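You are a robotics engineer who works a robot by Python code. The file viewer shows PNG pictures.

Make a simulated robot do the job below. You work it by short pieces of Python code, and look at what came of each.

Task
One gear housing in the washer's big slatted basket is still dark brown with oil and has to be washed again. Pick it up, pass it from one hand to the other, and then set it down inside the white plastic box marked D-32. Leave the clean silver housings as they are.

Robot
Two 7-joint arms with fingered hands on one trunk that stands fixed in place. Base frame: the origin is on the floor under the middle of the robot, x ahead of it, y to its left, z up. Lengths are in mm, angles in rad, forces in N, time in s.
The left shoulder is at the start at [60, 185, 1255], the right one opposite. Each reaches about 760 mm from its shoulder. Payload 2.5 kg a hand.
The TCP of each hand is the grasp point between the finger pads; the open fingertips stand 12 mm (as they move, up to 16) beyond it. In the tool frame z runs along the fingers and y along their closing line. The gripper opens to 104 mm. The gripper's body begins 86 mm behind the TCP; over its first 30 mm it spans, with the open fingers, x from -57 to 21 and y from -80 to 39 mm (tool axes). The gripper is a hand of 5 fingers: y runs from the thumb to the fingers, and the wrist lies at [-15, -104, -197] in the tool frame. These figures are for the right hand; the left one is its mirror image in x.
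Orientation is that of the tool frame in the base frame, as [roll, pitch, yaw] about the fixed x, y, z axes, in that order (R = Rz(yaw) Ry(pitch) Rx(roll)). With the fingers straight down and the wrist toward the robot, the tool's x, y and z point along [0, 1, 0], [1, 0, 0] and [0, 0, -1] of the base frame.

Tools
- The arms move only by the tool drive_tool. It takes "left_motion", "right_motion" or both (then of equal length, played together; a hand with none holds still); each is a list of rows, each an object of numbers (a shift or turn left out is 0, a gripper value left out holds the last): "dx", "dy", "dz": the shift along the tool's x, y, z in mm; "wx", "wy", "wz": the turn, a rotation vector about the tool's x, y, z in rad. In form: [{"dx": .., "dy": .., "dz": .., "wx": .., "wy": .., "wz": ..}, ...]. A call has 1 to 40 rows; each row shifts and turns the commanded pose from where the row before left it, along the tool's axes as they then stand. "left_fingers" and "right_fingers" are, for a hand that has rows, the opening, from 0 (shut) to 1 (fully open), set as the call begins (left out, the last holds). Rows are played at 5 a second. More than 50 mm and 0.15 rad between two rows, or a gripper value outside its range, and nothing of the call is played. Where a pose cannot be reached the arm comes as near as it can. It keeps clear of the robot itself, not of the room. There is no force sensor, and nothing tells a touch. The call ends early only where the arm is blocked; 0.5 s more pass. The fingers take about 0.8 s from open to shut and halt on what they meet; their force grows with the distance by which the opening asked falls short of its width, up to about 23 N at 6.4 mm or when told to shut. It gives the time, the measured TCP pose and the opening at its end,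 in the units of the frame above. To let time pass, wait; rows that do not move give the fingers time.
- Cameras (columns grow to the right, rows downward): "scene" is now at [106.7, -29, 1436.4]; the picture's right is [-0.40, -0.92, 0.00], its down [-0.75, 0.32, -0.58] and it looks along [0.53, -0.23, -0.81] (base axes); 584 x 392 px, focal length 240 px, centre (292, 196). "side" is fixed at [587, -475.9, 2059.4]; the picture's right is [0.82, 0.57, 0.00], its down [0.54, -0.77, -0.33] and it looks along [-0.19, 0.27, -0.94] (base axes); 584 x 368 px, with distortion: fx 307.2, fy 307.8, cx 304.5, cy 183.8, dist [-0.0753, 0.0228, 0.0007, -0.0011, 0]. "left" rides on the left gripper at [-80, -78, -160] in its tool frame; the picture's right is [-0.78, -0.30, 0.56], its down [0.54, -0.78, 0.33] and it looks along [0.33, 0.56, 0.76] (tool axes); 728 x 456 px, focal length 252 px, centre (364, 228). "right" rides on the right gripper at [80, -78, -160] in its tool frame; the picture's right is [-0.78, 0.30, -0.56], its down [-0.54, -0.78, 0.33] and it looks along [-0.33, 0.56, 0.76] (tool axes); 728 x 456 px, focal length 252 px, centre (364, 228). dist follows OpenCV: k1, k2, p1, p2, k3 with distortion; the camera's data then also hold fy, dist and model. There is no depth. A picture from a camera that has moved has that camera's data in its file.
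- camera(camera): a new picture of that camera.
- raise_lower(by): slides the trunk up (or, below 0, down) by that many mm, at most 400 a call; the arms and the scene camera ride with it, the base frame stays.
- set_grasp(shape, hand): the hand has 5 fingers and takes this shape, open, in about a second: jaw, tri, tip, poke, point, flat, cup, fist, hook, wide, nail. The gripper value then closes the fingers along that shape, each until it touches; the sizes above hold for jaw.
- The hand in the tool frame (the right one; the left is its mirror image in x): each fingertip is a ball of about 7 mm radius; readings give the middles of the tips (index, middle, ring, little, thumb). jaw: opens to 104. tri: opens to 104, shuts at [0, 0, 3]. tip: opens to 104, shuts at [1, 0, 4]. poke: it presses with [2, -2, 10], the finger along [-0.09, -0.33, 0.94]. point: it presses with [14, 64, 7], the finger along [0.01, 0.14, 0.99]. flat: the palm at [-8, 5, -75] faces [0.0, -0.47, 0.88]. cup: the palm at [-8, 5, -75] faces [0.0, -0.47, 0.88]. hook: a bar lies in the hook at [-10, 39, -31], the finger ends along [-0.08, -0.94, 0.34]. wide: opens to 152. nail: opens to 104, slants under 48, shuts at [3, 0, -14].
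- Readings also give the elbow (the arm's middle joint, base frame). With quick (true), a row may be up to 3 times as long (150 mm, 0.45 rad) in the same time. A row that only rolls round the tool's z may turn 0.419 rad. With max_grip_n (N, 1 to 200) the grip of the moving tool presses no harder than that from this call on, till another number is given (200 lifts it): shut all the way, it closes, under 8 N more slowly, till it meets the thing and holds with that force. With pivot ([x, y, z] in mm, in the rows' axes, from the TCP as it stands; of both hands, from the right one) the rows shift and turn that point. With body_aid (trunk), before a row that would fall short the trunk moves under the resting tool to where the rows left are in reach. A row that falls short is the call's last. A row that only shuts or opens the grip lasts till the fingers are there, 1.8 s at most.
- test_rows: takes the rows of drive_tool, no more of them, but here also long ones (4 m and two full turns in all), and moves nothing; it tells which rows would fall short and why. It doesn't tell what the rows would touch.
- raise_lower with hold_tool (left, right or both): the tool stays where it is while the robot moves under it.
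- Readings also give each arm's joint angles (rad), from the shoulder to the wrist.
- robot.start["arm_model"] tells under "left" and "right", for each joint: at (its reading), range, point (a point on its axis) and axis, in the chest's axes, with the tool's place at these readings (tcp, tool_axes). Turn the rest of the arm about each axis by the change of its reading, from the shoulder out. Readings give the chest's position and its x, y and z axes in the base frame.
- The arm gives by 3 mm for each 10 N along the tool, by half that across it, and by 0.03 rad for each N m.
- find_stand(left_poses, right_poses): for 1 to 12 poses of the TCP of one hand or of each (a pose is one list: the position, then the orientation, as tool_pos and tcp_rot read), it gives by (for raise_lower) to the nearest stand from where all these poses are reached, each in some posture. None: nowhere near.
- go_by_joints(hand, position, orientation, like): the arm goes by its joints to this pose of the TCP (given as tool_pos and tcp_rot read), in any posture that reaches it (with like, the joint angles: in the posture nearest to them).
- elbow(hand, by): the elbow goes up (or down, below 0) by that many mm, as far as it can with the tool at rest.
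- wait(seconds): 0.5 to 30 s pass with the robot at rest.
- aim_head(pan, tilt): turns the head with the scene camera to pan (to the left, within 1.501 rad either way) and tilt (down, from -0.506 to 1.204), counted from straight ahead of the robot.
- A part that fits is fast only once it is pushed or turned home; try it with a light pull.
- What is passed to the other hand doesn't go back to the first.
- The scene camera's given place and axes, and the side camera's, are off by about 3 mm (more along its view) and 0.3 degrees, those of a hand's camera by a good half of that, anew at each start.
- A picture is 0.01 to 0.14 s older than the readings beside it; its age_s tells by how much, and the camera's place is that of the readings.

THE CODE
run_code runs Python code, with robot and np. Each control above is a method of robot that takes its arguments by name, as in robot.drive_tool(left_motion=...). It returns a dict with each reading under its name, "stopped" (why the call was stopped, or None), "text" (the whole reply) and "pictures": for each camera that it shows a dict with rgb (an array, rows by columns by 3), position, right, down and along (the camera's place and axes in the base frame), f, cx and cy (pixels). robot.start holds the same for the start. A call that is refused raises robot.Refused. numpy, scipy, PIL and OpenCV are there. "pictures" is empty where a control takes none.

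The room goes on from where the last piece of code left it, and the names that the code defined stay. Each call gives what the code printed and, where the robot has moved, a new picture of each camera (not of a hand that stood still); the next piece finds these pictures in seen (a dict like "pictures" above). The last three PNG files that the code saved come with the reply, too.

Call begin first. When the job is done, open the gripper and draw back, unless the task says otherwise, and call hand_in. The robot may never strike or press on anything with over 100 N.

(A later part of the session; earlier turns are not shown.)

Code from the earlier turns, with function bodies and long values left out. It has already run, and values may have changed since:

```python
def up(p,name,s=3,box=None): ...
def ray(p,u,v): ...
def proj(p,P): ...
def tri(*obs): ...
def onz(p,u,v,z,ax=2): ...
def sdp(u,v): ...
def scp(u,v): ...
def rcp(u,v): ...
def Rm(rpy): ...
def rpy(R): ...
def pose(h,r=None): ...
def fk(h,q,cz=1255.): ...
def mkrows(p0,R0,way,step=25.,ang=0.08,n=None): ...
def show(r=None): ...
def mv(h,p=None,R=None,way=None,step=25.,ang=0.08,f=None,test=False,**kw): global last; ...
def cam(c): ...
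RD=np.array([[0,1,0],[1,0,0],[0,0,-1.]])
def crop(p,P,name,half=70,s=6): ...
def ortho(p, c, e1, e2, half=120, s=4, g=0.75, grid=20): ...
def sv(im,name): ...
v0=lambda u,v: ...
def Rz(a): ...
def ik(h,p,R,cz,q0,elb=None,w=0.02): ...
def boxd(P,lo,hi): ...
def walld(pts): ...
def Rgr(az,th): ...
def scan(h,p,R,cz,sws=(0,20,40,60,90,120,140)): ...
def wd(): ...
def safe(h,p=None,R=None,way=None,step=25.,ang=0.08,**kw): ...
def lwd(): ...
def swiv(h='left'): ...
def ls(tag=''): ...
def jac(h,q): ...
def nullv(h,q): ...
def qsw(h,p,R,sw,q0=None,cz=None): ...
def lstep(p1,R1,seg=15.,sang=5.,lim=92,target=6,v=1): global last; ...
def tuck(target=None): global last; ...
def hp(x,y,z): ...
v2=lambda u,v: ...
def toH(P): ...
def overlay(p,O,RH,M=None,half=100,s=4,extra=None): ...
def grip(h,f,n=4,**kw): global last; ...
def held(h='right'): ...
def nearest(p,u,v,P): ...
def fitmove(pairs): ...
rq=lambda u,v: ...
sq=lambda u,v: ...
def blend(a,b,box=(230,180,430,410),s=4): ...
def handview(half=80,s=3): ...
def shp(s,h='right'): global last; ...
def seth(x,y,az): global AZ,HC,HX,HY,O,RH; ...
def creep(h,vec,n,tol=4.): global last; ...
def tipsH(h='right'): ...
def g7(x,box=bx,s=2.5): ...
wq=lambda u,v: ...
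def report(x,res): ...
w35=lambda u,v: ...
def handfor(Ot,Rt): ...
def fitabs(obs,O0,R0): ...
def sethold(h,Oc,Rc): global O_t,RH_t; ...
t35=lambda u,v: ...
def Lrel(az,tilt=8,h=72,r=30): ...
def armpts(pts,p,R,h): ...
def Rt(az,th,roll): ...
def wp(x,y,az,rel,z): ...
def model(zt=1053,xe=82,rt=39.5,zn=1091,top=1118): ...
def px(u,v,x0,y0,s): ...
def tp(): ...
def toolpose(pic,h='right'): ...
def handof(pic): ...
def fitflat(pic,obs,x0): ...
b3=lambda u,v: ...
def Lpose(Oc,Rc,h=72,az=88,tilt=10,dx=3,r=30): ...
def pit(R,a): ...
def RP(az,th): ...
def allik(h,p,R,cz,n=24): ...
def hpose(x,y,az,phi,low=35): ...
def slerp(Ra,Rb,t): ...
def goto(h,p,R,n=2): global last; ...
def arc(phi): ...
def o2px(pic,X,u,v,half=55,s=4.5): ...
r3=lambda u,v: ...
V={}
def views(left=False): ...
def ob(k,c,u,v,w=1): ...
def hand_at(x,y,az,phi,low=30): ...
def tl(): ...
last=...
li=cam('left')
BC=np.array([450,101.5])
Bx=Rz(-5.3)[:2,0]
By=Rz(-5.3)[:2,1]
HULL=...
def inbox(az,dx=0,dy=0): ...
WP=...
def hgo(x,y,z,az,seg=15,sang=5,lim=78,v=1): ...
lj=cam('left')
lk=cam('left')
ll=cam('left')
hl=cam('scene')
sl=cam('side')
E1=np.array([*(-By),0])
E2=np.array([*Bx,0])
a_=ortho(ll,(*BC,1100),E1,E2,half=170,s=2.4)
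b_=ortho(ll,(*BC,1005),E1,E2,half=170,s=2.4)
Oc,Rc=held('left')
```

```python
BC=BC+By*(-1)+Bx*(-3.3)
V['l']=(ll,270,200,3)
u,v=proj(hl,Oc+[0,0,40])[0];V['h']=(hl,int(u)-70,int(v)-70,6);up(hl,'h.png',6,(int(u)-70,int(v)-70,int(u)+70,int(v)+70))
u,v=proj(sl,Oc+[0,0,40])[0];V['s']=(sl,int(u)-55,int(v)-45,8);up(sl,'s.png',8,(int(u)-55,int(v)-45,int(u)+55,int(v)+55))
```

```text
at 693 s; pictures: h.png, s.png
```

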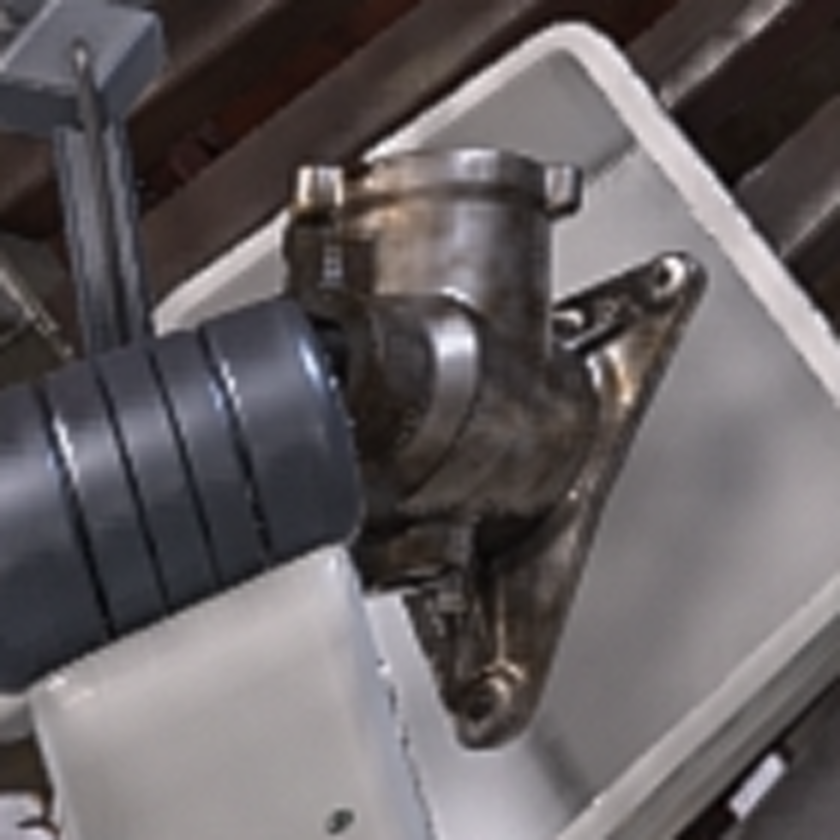

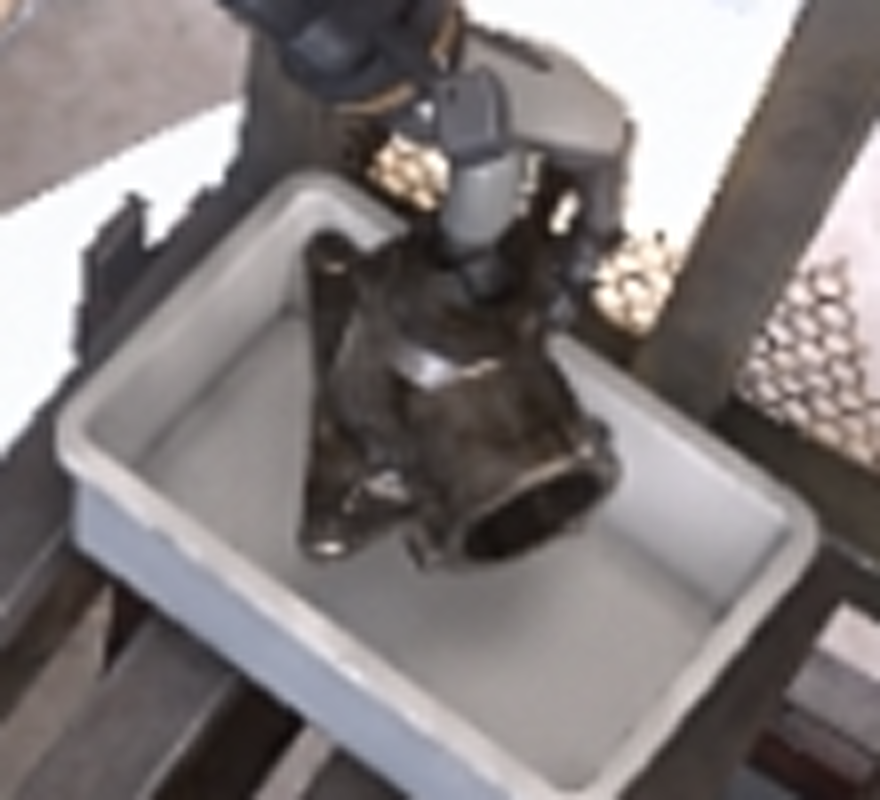

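```python
Oc,Rc=fitabs([ob('N','l',273,318,1),ob('A','l',596,607),ob('C','l',412,165,.5),ob('B','l',97,487,.8),ob('A','h',665,275,.6),ob('B','h',478,708,.6),ob('A','s',327,535,.3),ob('B','s',329,248,.3)],Oc,Rc)
sethold('left',Oc,Rc);tl()
HANDP=np.array([[11,39,-29,8.5],[28,36,-30,8.5],[45,27,-40,7.5],[44,17,-22,7],[-6,32,-31,8],[50,22,-75,9],[30,32,-78,9],[11,33,-80,9]])
def boxc(P): P=np.atleast_2d(P);return np.c_[(P[:,:2]-BC)@Bx,(P[:,:2]-BC)@By,P[:,2]]
def clear(Oc,Rc,p,R):
    H=boxc(Oc+HULL@Rc.T);F=boxc(p+HANDP[:,:3]@R.T)
    low=F[:,2]-HANDP[:,3]<1103
    return 'hull long %.0f..%.0f lat %.0f..%.0f zmin %.0f | hand left %.0f (below rim: %s)'%(H[:,0].min(),H[:,0].max(),H[:,1].min(),H[:,1].max(),H[:,2].min(),(F[:,1]+HANDP[:,3]).max(),(F[:,1]+HANDP[:,3])[low].round())
print(clear(Oc,Rc,*pose('left')))
def bp(a,b): v=BC+Bx*a+By*b;return v[0],v[1]
WB=[(*bp(-10,9),1112,331),(*bp(-5,7),1075,340),(*bp(0,3),1050,348),(*bp(0,0),1028,352),(*bp(0,0),1005,352)]
for x,y,z,az in WB:
    p,R=handfor((x,y,z),Rz(az));s=''
    for sw in (0,8,16):
        q,e,pts,m=qsw('left',p,R,sw);s+=' | m%.2f w%.0f'%(m,walld(pts))
    print(np.round((x,y,z,az)),s,q.round(2),clear(np.array([x,y,z]),Rz(az),p,R))
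```

```text
O [ 428.   104.8 1124.6] rpy [ -1.2  -0.3 -33.1] res [0.5 0.5 1.5 0.4 1.5 0.5 1.3 0.8]
   B [ 345.   158.9 1124.2]
   A [ 424.1   23.8 1126.2]
   C [ 500.5  141.1 1123.4]
   mouth [ 496.7   60.3 1136. ]
   neck [ 428.8  107.1 1239.6]
tcp in housing [ 4.4 32.4 73.8]
693.1 tcp [ 4.4 32.4 73.8] w 7.4 tips [[13.0, 41.0, 73.0], [-5.0, 43.0, 69.0], [-22.0, 39.0, 65.0], [-40.0, 37.0, 71.0], [7.0, 22.0, 71.0]] wall 99 None
hull long -109..78 lat -82..55 zmin 1120 | hand left 92 (below rim: [])
[ 437.  111. 1112.  331.]  | m0.35 w123 | m0.32 w105 | m0.27 w85 [ 0.23  0.15 -0.54  1.89 -0.43 -1.74  1.64] hull long -103..87 lat -75..62 zmin 1109 | hand left 95 (below rim: [])
[ 442.  108. 1075.  340.]  | m0.34 w129 | m0.33 w110 | m0.28 w91 [ 0.25  0.12 -0.59  1.72 -0.48 -1.73  1.86] hull long -102..90 lat -74..68 zmin 1072 | hand left 88 (below rim: [])
[ 447.  104. 1050.  348.]  | m0.31 w133 | m0.31 w114 | m0.26 w96 [ 0.29  0.08 -0.63  1.56 -0.49 -1.74  2.04] hull long -100..92 lat -75..71 zmin 1047 | hand left 83 (below rim: [])
[ 447.  101. 1028.  352.]  | m0.30 w135 | m0.33 w118 | m0.28 w99 [ 0.3   0.05 -0.65  1.44 -0.49 -1.73  2.15] hull long -100..90 lat -75..72 zmin 1025 | hand left 80 (below rim: [56.])
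[ 447.  101. 1005.  352.]  | m0.30 w135 | m0.38 w119 | m0.35 w101 [ 0.3   0.04 -0.66  1.35 -0.49 -1.65  2.2 ] hull long -100..90 lat -75..72 zmin 1002 | hand left 80 (below rim: [80. 76. 66. 56. 72.])
at 693 s; pictures: none, as the robot has not moved
```

```python
ok=True
for w in WB[:3]:
    if ok: ok=hgo(*w,seg=13,sang=5)
Oc,Rc=held('left');print(clear(Oc,Rc,*pose('left')))
lm=cam('left');hm=cam('scene');sm=cam('side')
a_=ortho(lm,(*BC,1100),E1,E2,half=170,s=2.4)
b_=ortho(lm,(*BC,Oc[2]+11),E1,E2,half=170,s=2.4)
sv(np.hstack([a_,b_]),'o.png')
sv(blend(ll,lm,box=(270,200,560,456),s=3),'b2.png')
u,v=proj(sm,Oc+[0,0,40])[0];up(sm,'s.png',8,(int(u)-55,int(v)-50,int(u)+55,int(v)+50))
```

```text
1 [453.0, 134.1, 1191.3] yaw 63 elb [125.2, 199.7, 1270.1] sw 10>10 wall 99>100 1534.6
2 [456.6, 136.7, 1184.9] yaw 64 elb [126.9, 197.4, 1273.9] sw 10>10 wall 100>101 1534.6
end 696.2 [456.5, 136.8, 1185.0] [-3.14, 0.337, 2.682] elb [126.9, 197.4, 1273.9] sw 10 wall 101 [0.182, 0.075, -0.464, 1.895, -0.506, -1.695, 1.548] 1534.6 None
1 [456.8, 137.2, 1173.2] yaw 67 elb [124.8, 189.5, 1273.2] sw 10>8 wall 101>106 1534.6
2 [458.6, 137.3, 1161.0] yaw 70 elb [124.2, 184.1, 1272.3] sw 8>7 wall 107>112 1534.6
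3 [456.1, 137.3, 1148.9] yaw 73 elb [123.2, 178.4, 1270.2] sw 7>5 wall 112>117 1534.6
end 701.5 [456.1, 137.2, 1149.0] [-3.139, 0.336, 2.853] elb [123.2, 178.4, 1270.2] sw 5 wall 117 [0.175, -0.002, -0.464, 1.723, -0.618, -1.662, 1.731] 1534.6 None
1 [458.7, 134.8, 1135.7] yaw 77 elb [128.2, 168.3, 1270.5] sw 5>3 wall 117>123 1534.6
2 [458.0, 136.1, 1123.8] yaw 81 elb [133.0, 166.0, 1272.2] sw 3>5 wall 123>121 1534.0
end 704.7 [457.6, 136.2, 1123.9] [3.14, 0.337, 2.987] elb [133.0, 166.0, 1272.2] sw 5 wall 122 [0.213, -0.03, -0.494, 1.573, -0.646, -1.681, 1.92] 1534.0 None
hull long -100..92 lat -73..73 zmin 1047 | hand left 85 (below rim: [])
at 705 s; pictures: scene, left, side, o.png, b2.png, s.png
```

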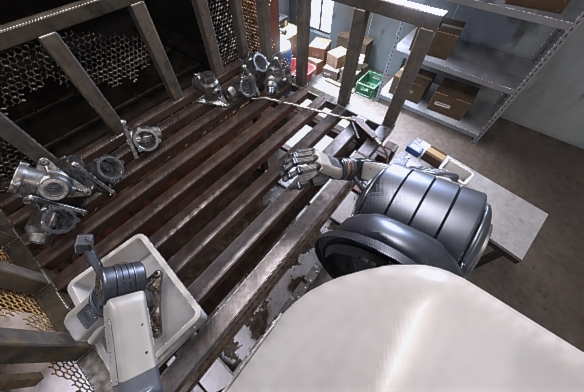

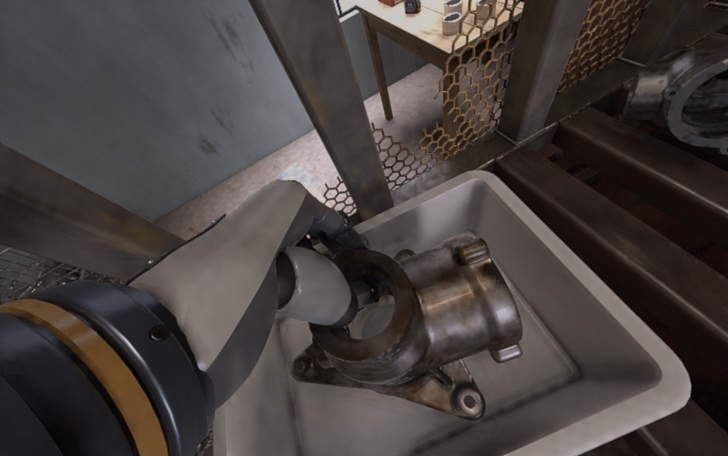

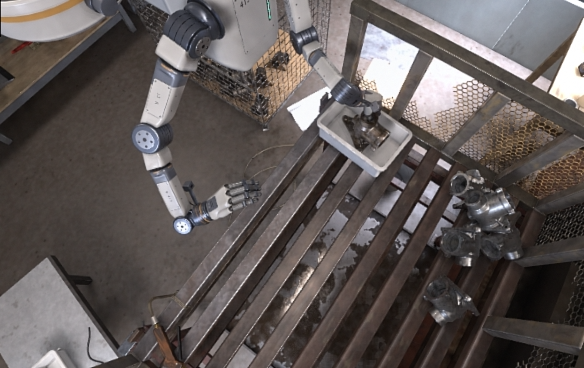

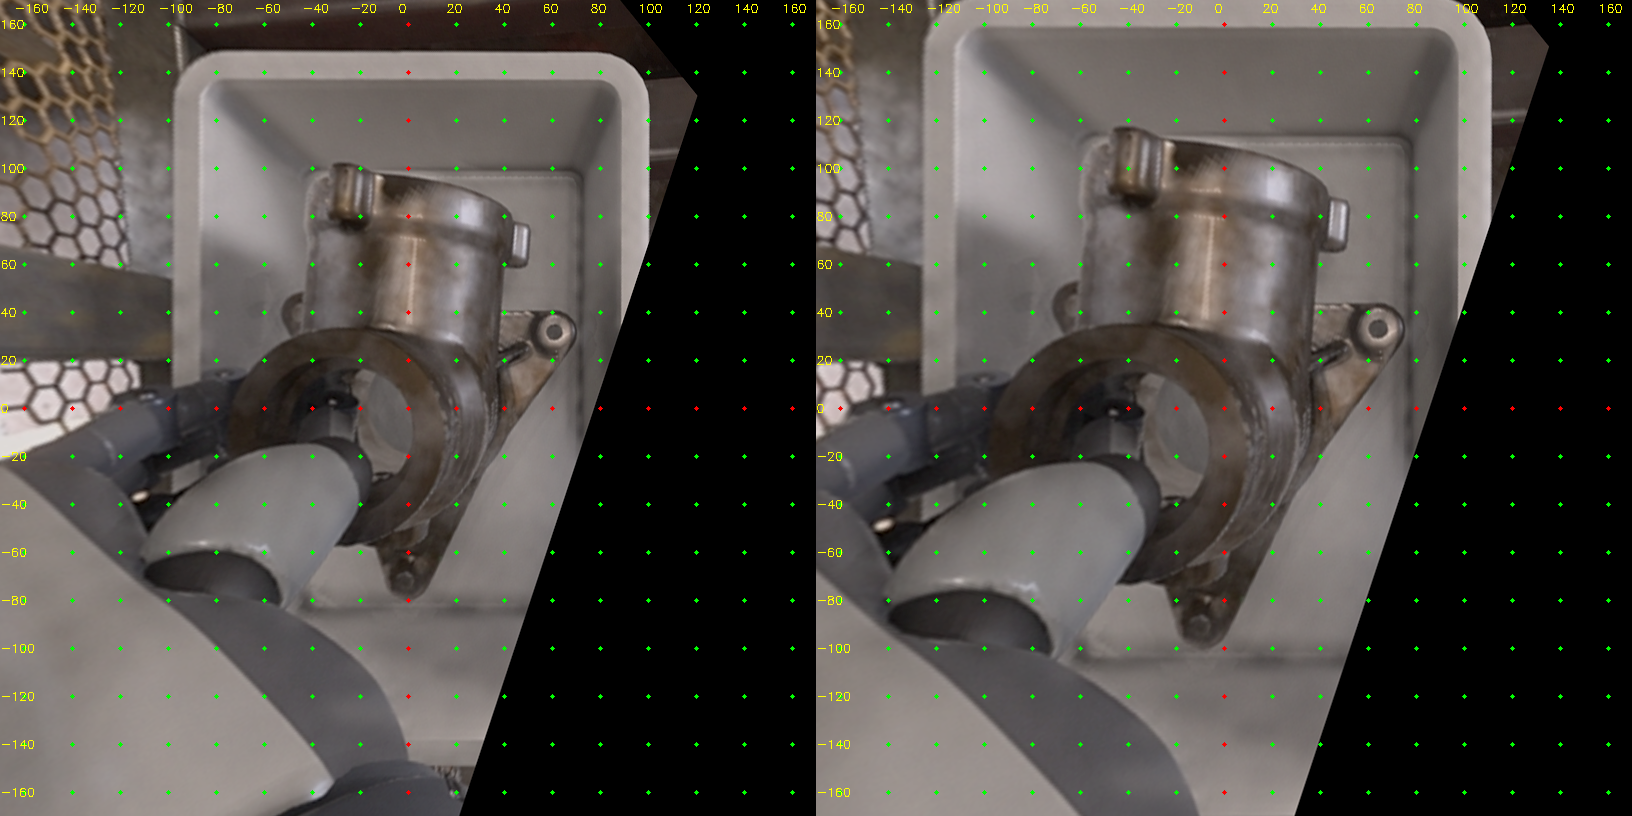

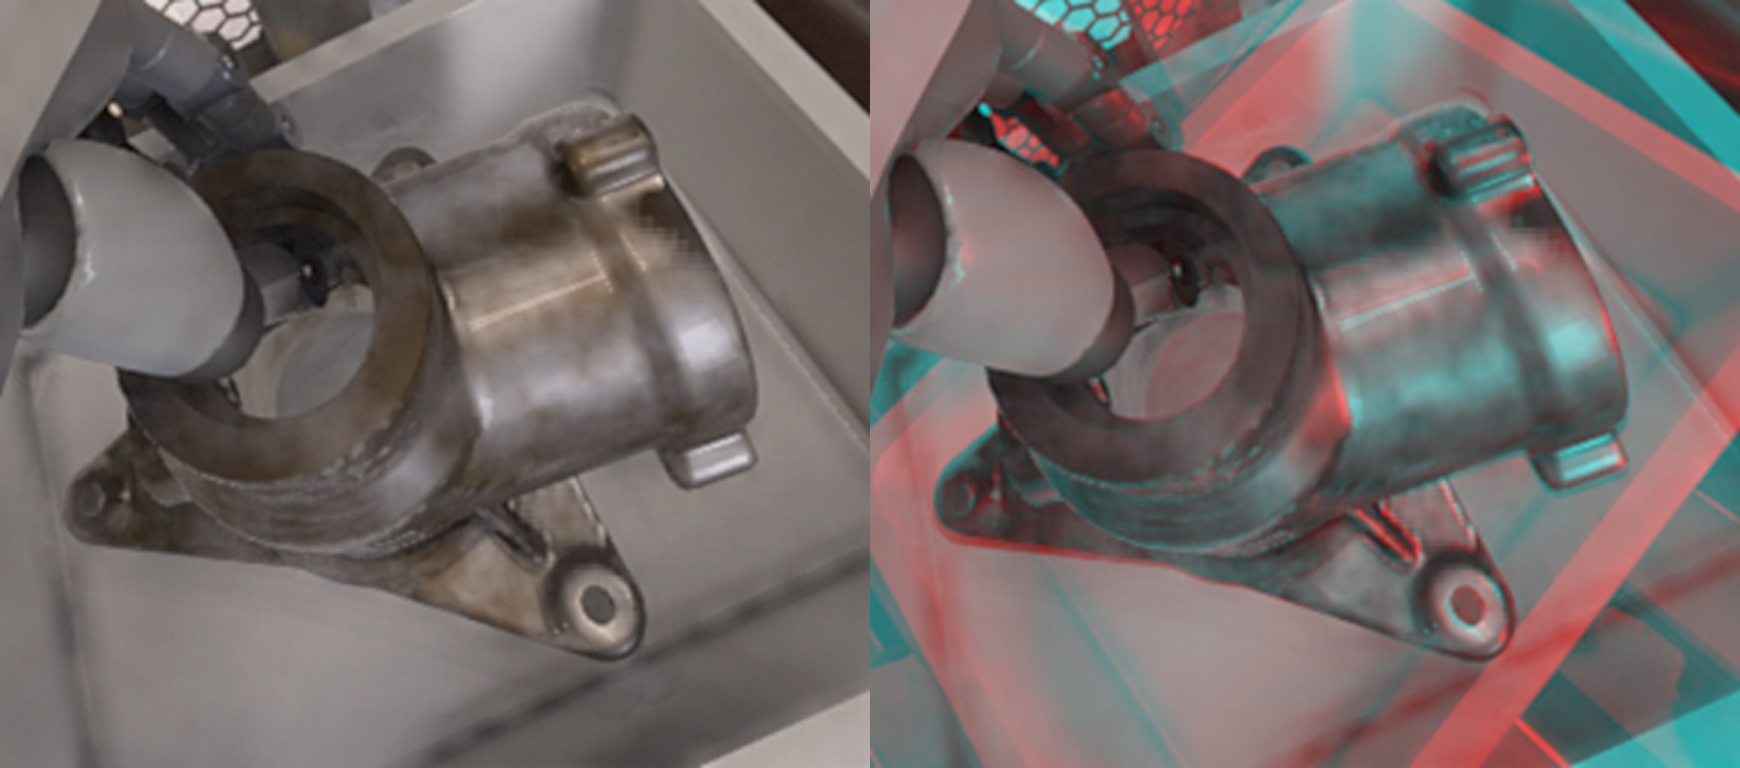

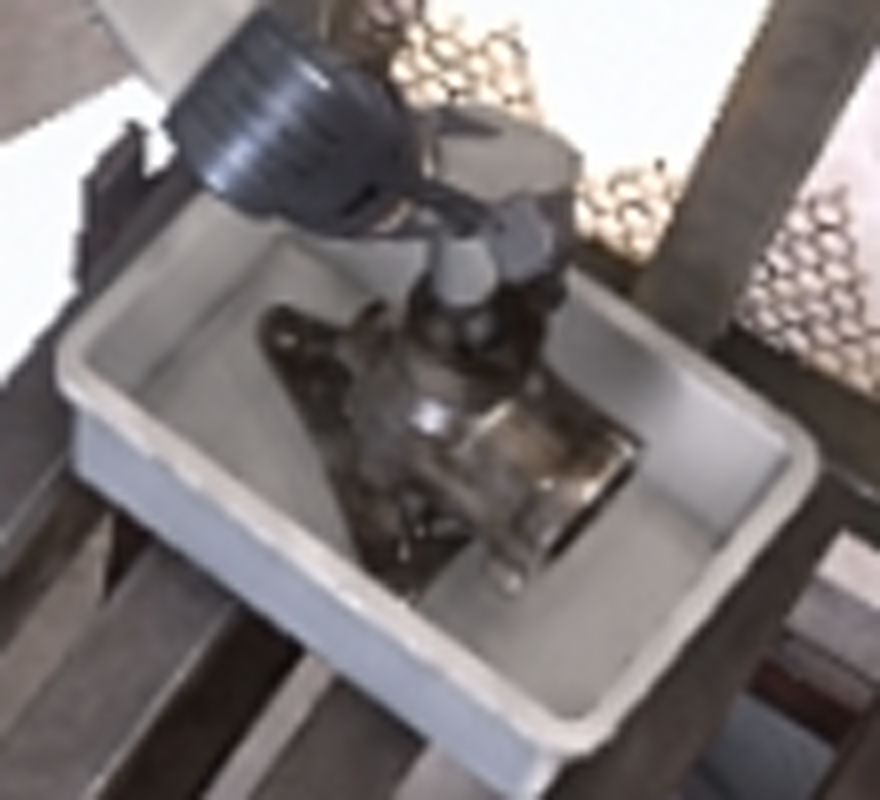

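```python
ok=hgo(*bp(0,0.5),1030,352,seg=12,sang=5)
Oc,Rc=held('left');print(clear(Oc,Rc,*pose('left')))
ln=cam('left')
p0,R0=pose('left')
for i in range(1,11):
    if lwd()<95: tuck()
    last=robot.drive_tool(left_motion=[dict(zip(('dx','dy','dz'),(R0.T@[0,0,-2.]).tolist()))]*2)
    p=pose('left')[0];lag=p[2]-(p0[2]-4*i)
    print(i,p,last['left_tcp_rot'],'foot z %.1f lag %.1f wall %.0f'%(held('left')[0][2],lag,lwd()),last['left_fingertips'][4],last['stopped'])
    if lag>3.5 or last['stopped']: break
lo_=cam('left');so=cam('side')
sv(blend(ln,lo_,box=(270,200,560,456),s=3),'b2.png')
a_=ortho(lo_,(*BC,1100),E1,E2,half=170,s=2.4)
b_=ortho(lo_,(*BC,1018),E1,E2,half=170,s=2.4)
sv(np.hstack([a_,b_]),'o.png')
u,v=proj(so,Oc+[0,0,40])[0];up(so,'s.png',8,(int(u)-55,int(v)-50,int(u)+55,int(v)+50))
```

```text
1 [456.0, 132.7, 1114.8] yaw 83 elb [139.7, 167.4, 1276.0] sw 5>7 wall 122>120 1533.9
2 [457.3, 132.5, 1103.9] yaw 85 elb [140.8, 168.2, 1277.5] sw 7>8 wall 119>119 1534.8
end 708.0 [457.3, 132.5, 1103.8] [3.141, 0.341, 3.057] elb [140.8, 168.2, 1277.5] sw 8 wall 119 [0.248, -0.023, -0.541, 1.456, -0.616, -1.679, 2.063] 1534.8 None
hull long -98..92 lat -75..72 zmin 1027 | hand left 80 (below rim: [56.])
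1 [ 455.8  133.6 1099. ] [3.139, 0.341, 3.056] foot z 1025.0 lag -0.8 wall 119 [-0.2, -11.0, 3.0] None
2 [ 455.8  132.9 1095.4] [3.141, 0.341, 3.057] foot z 1021.5 lag -0.4 wall 119 [-0.2, -11.0, 3.0] None
3 [ 456.6  133.4 1090.7] [3.141, 0.341, 3.057] foot z 1016.8 lag -1.1 wall 119 [-0.2, -11.0, 3.0] None
4 [ 457.5  134.3 1087. ] [3.141, 0.341, 3.057] foot z 1013.1 lag -0.8 wall 119 [-0.9, -11.2, 2.8] None
5 [ 456.3  134.5 1082. ] [3.141, 0.341, 3.057] foot z 1008.1 lag -1.8 wall 120 [0.2, -10.9, 2.1] None
6 [ 455.5  133.8 1082.3] [3.14, 0.345, 3.058] foot z 1008.3 lag 2.5 wall 121 [0.2, -10.9, 2.1] None
7 [ 455.3  132.3 1081.1] [3.137, 0.346, 3.056] foot z 1007.0 lag 5.3 wall 121 [-0.8, -10.6, 1.7] None
at 713 s; pictures: scene, left, side, b2.png, o.png, s.png
```

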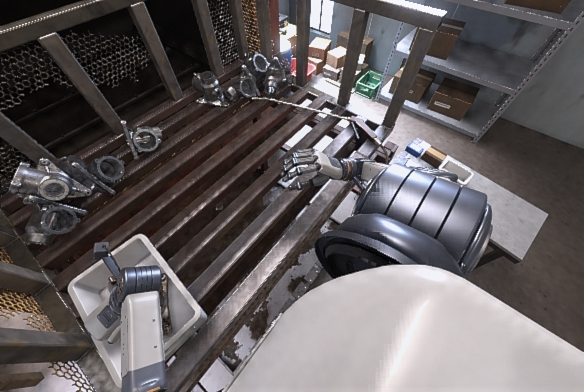

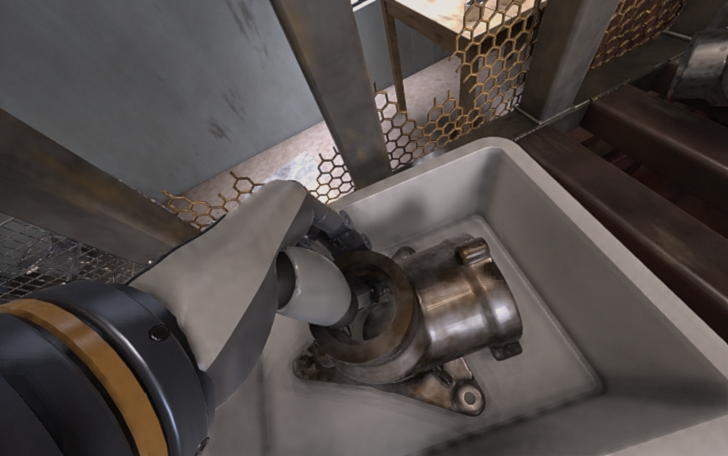

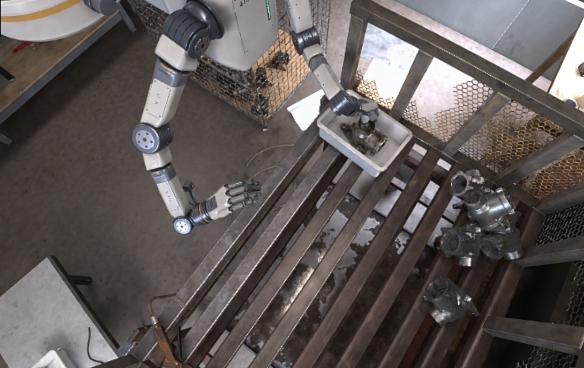

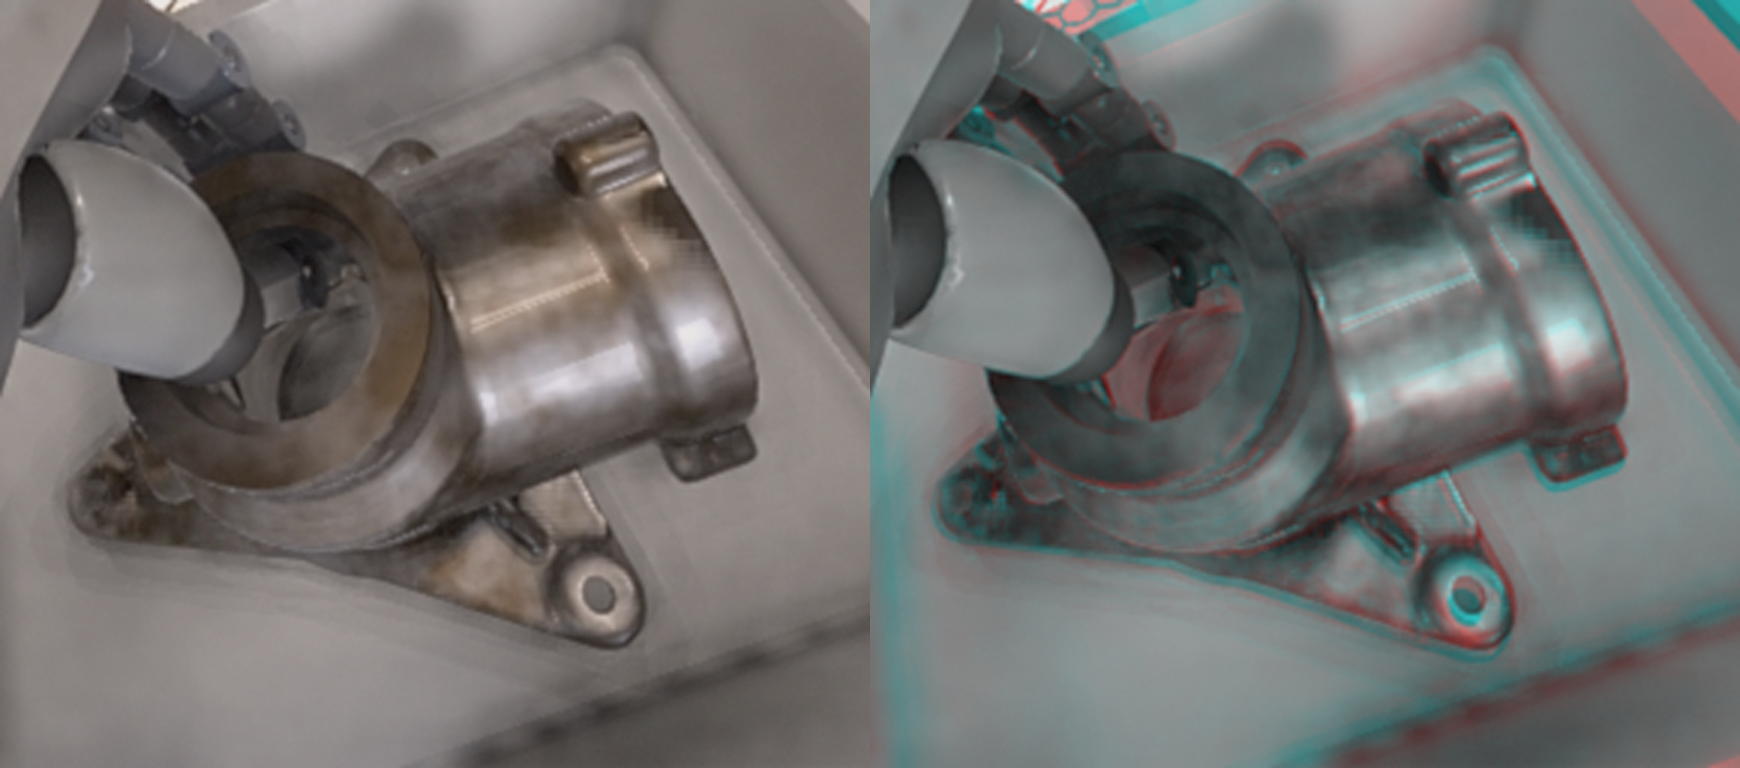

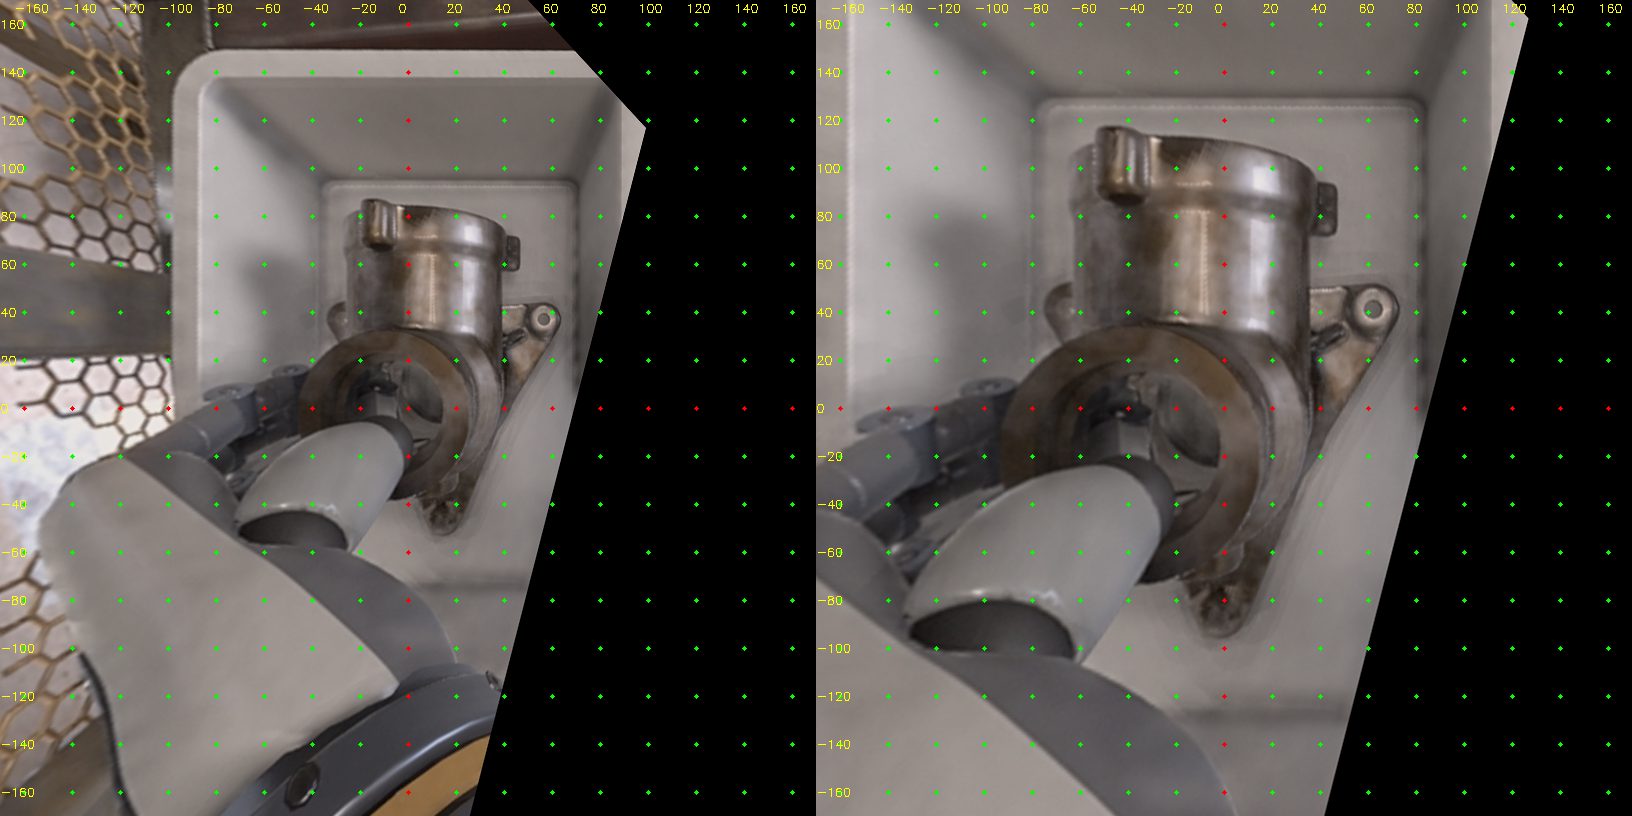

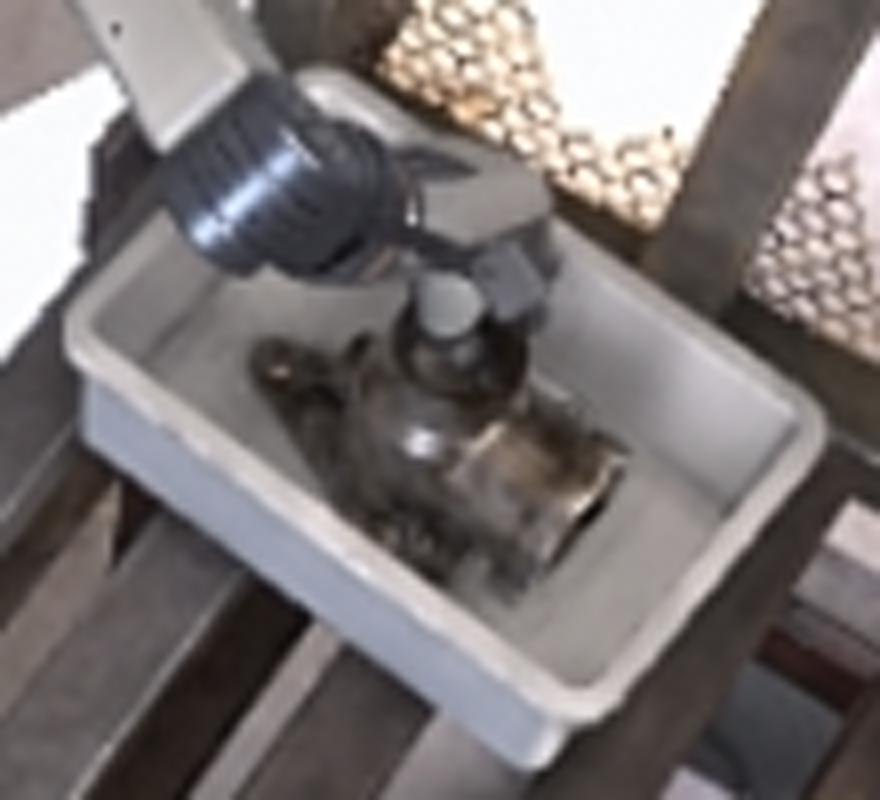

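```python
Oc,Rc=held('left');Oc[2]=1009;Rc=Rz(np.degrees(rpy(Rc))[2])
p0,R0=pose('left')
d=R0.T@(Rc@[1.5,-3.5,2.5])
last=robot.drive_tool(left_motion=[dict(dx=float(d[0]/4),dy=float(d[1]/4),dz=float(d[2]/4))]*4,left_fingers=0.22);tl()
la_=cam('left')
p0,R0=pose('left');u=Rc@[-np.sin(np.radians(12)),0,np.cos(np.radians(12))]
for i in range(1,7):
    if lwd()<98: tuck()
    e=goto('left',p0+u*12*i,R0,n=2);tl()
    if np.linalg.norm(e)>4.5 or last['stopped']: print('lag',e);break
lb_=cam('left');sb_=cam('side')
a_=ortho(lb_,(*BC,1100),E1,E2,half=170,s=2.4)
b_=ortho(lb_,(*BC,1018),E1,E2,half=170,s=2.4)
sv(np.hstack([a_,b_]),'o.png')
u_,v_=proj(sb_,Oc+[0,0,60])[0];up(sb_,'s.png',8,(int(u_)-55,int(v_)-50,int(u_)+55,int(v_)+50))
```

```text
714.4 tcp [ 5.4 29.3 69.1] w 26.2 tips [[11.0, 49.0, 67.0], [-5.0, 47.0, 61.0], [-21.0, 47.0, 60.0], [-39.0, 47.0, 66.0], [7.0, 9.0, 66.0]] wall 115 None
715.3 tcp [ 2.4 29.  81.8] w 21.4 tips [[9.0, 47.0, 81.0], [-7.0, 47.0, 74.0], [-24.0, 47.0, 73.0], [-42.0, 47.0, 79.0], [4.0, 11.0, 79.0]] wall 115 None
716.8 tcp [ 1.8 30.8 90.5] w 25.0 tips [[8.0, 48.0, 89.0], [-8.0, 49.0, 83.0], [-25.0, 49.0, 81.0], [-43.0, 49.0, 88.0], [3.0, 10.0, 88.0]] wall 115 None
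717.7 tcp [ -3.8  28.6 104.7] w 21.8 tips [[2.0, 46.0, 103.0], [-13.0, 47.0, 97.0], [-31.0, 46.0, 95.0], [-49.0, 46.0, 101.0], [-1.0, 10.0, 102.0]] wall 117 None
718.6 tcp [ -2.2  28.3 117. ] w 22.5 tips [[4.0, 46.0, 116.0], [-12.0, 46.0, 109.0], [-29.0, 46.0, 108.0], [-47.0, 46.0, 114.0], [-0.0, 8.0, 114.0]] wall 115 None
719.5 tcp [ -7.7  30.2 126.8] w 22.6 tips [[-2.0, 48.0, 126.0], [-17.0, 48.0, 119.0], [-35.0, 48.0, 118.0], [-53.0, 48.0, 124.0], [-5.0, 13.0, 124.0]] wall 115 None
720.2 tcp [-10.4  29.6 139.2] w 22.2 tips [[-4.0, 47.0, 138.0], [-20.0, 48.0, 131.0], [-37.0, 48.0, 130.0], [-55.0, 48.0, 136.0], [-8.0, 11.0, 136.0]] wall 112 None
at 720 s; pictures: scene, left, side, o.png, s.png
```

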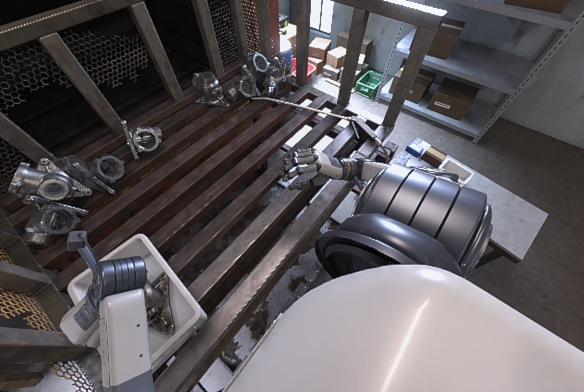

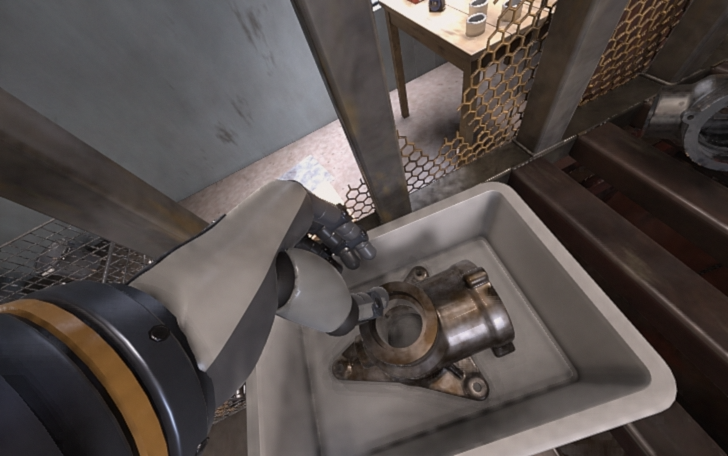

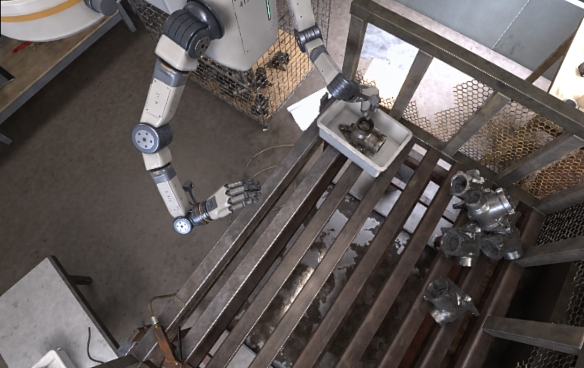

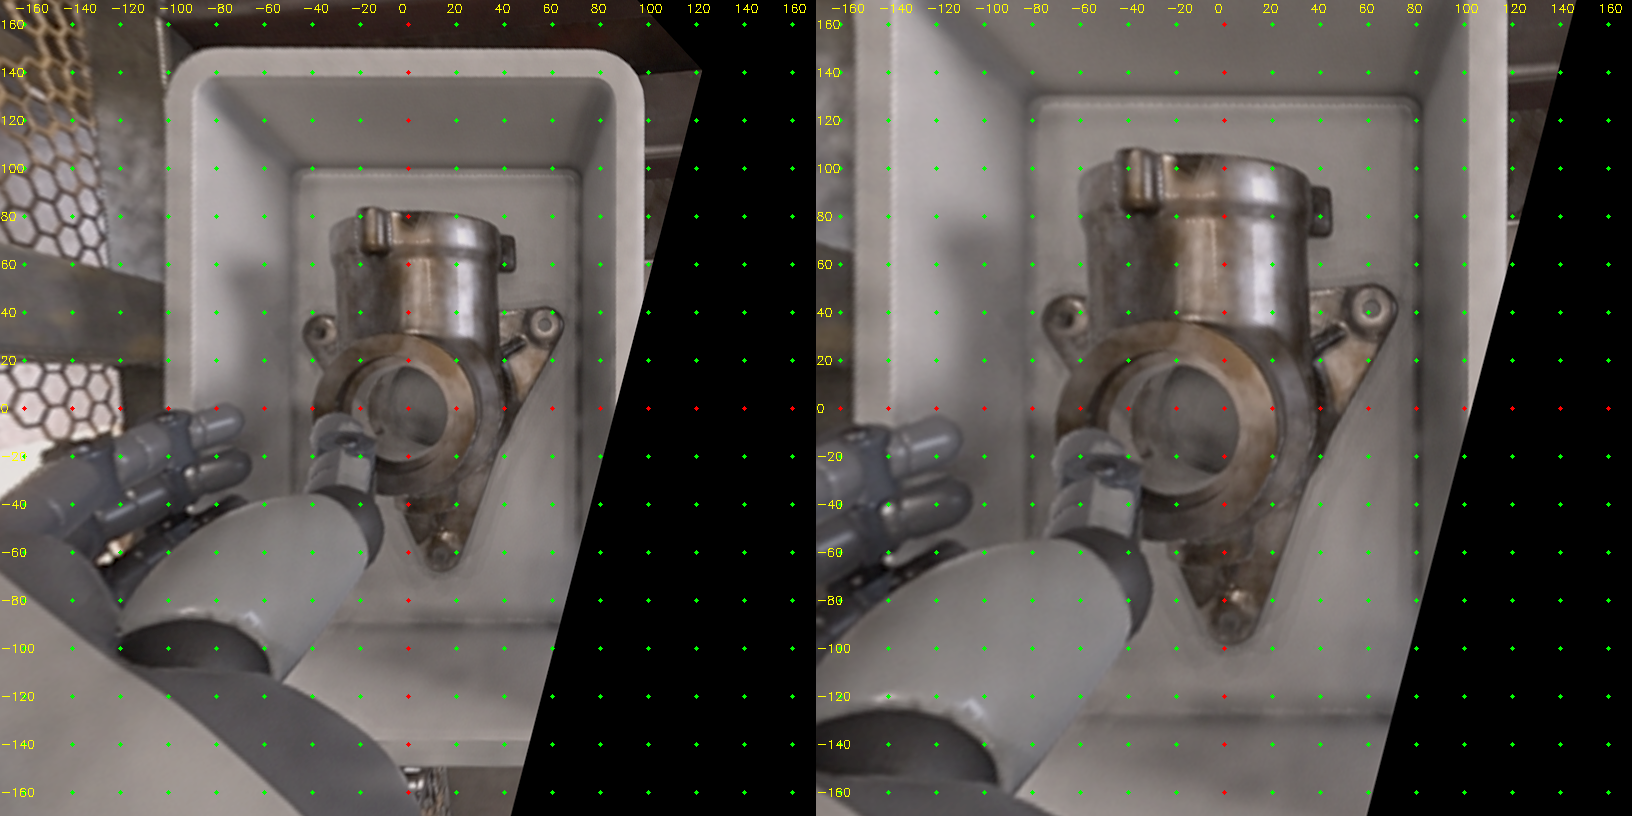

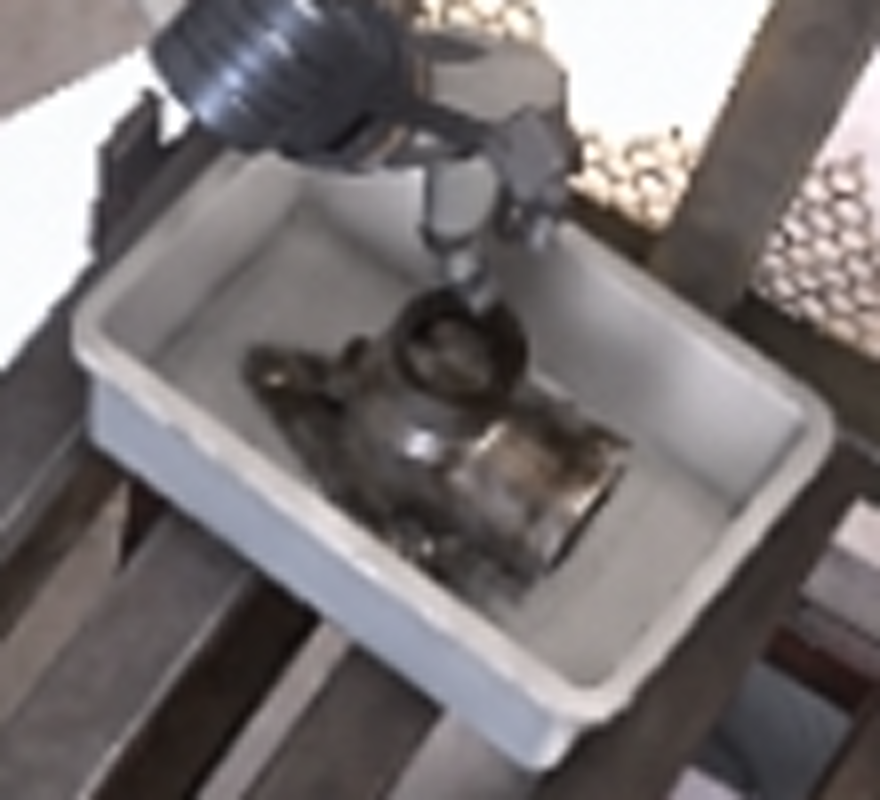

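```python
p0,R0=pose('left')
ok=lstep((440,95,1200),slerp(R0,Rz(25)@RD,0.55),seg=14,sang=5,lim=78)
if ok: ok=lstep((440,20,1245),Rz(18)@RD,seg=14,sang=5,lim=78)
if ok: ok=lstep((430,-50,1270),Rz(0)@RD,seg=15,sang=5,lim=78)
if ok:
    last=robot.drive_tool(left_motion=[dict(dx=0)]*4,right_motion=[dict(dx=0)]*4,left_fingers=1.0,right_fingers=1.0);show();ls()
```

```text
1 [441.3, 125.6, 1155.9] yaw 80 elb [144.7, 183.3, 1276.4] sw 10>12 wall 112>109 1532.5
2 [440.0, 122.1, 1164.0] yaw 75 elb [147.0, 191.4, 1274.1] sw 12>13 wall 109>105 1532.5
3 [441.5, 115.6, 1170.8] yaw 70 elb [148.1, 192.3, 1275.6] sw 13>14 wall 105>102 1532.5
4 [440.2, 112.4, 1178.0] yaw 66 elb [137.6, 169.6, 1272.6] sw 5>7 wall 127>123 1532.7
5 [440.0, 105.6, 1184.0] yaw 61 elb [138.0, 171.3, 1276.6] sw 7>8 wall 123>121 1532.7
6 [440.7, 100.4, 1193.8] yaw 56 elb [143.3, 174.8, 1277.4] sw 8>9 wall 121>117 1532.7
7 [439.2, 93.3, 1200.5] yaw 52 elb [148.3, 177.9, 1277.9] sw 9>10 wall 117>114 1532.7
end 729.9 [439.5, 94.0, 1198.7] [3.092, 0.153, 2.473] elb [148.3, 177.9, 1277.9] sw 10 wall 114 [0.267, 0.012, -0.6, 1.873, -0.545, -1.843, 1.339] 1532.7 None
1 [439.3, 85.3, 1204.4] yaw 47 elb [149.5, 174.7, 1280.1] sw 10>11 wall 114>112 1532.7
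2 [440.4, 74.7, 1210.7] yaw 43 elb [160.0, 176.3, 1282.3] sw 11>11 wall 112>110 1532.7
3 [439.1, 66.9, 1216.9] yaw 39 elb [162.9, 176.3, 1279.3] sw 11>12 wall 111>109 1532.7
4 [440.6, 58.3, 1223.0] yaw 35 elb [166.8, 170.7, 1286.0] sw 12>13 wall 109>107 1532.7
5 [438.9, 46.5, 1227.2] yaw 30 elb [170.3, 170.1, 1285.9] sw 13>13 wall 107>105 1532.7
6 [440.2, 37.6, 1233.7] yaw 26 elb [180.1, 167.1, 1292.8] sw 13>14 wall 105>103 1532.7
7 [440.2, 31.2, 1239.7] yaw 22 elb [184.1, 167.9, 1294.9] sw 14>15 wall 103>100 1532.7
8 [438.3, 17.8, 1245.5] yaw 18 elb [190.0, 161.5, 1296.3] sw 15>15 wall 100>101 1532.7
end 740.9 [438.4, 18.0, 1245.6] [3.141, 0.0, 1.884] elb [190.7, 160.0, 1296.0] sw 15 wall 100 [0.445, -0.038, -0.7, 1.887, -0.3, -1.883, 0.873] 1532.7 None
1 [438.9, 5.1, 1248.9] yaw 15 elb [201.4, 165.0, 1303.1] sw 15>19 wall 100>91 1532.5
2 [433.8, -8.2, 1256.7] yaw 11 elb [197.7, 151.0, 1302.7] sw 14>16 wall 108>103 1532.3
3 [432.7, -20.8, 1261.7] yaw 7 elb [195.7, 144.5, 1304.4] sw 11>14 wall 121>113 1532.9
4 [431.8, -35.6, 1263.0] yaw 4 elb [205.3, 148.9, 1310.6] sw 14>18 wall 113>105 1532.9
5 [430.6, -51.8, 1271.2] yaw -0 elb [202.4, 131.9, 1311.1] sw 12>15 wall 125>121 1534.5
end 748.3 [430.7, -51.7, 1271.2] [3.139, 0.003, 1.567] elb [202.4, 131.9, 1311.1] sw 15 wall 121 [0.513, -0.147, -0.763, 1.85, -0.204, -1.845, 0.695] 1534.5 None
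t 754.8 stopped None chest [-0.9, 0.1, 1534.5]
  left [430.7, -51.6, 1271.1] [3.139, 0.003, 1.567] w 96.6 elb [202.4, 131.9, 1311.1] q [0.513, -0.147, -0.763, 1.85, -0.204, -1.845, 0.695]
  right [310.9, -331.6, 1224.7] [1.877, 0.006, 2.511] w 101.5 elb [45.8, -391.8, 1359.7] q [-0.185, 0.881, -0.169, 0.838, -0.072, 1.778, 0.885]
 754.8 [430.7, -51.6, 1271.1] [3.139, 0.003, 1.567] elb [202.4, 131.9, 1311.1] sw 15 wall 121 [0.513, -0.147, -0.763, 1.85, -0.204, -1.845, 0.695] 1534.5 None
at 755 s; pictures: scene, right, left, side
```

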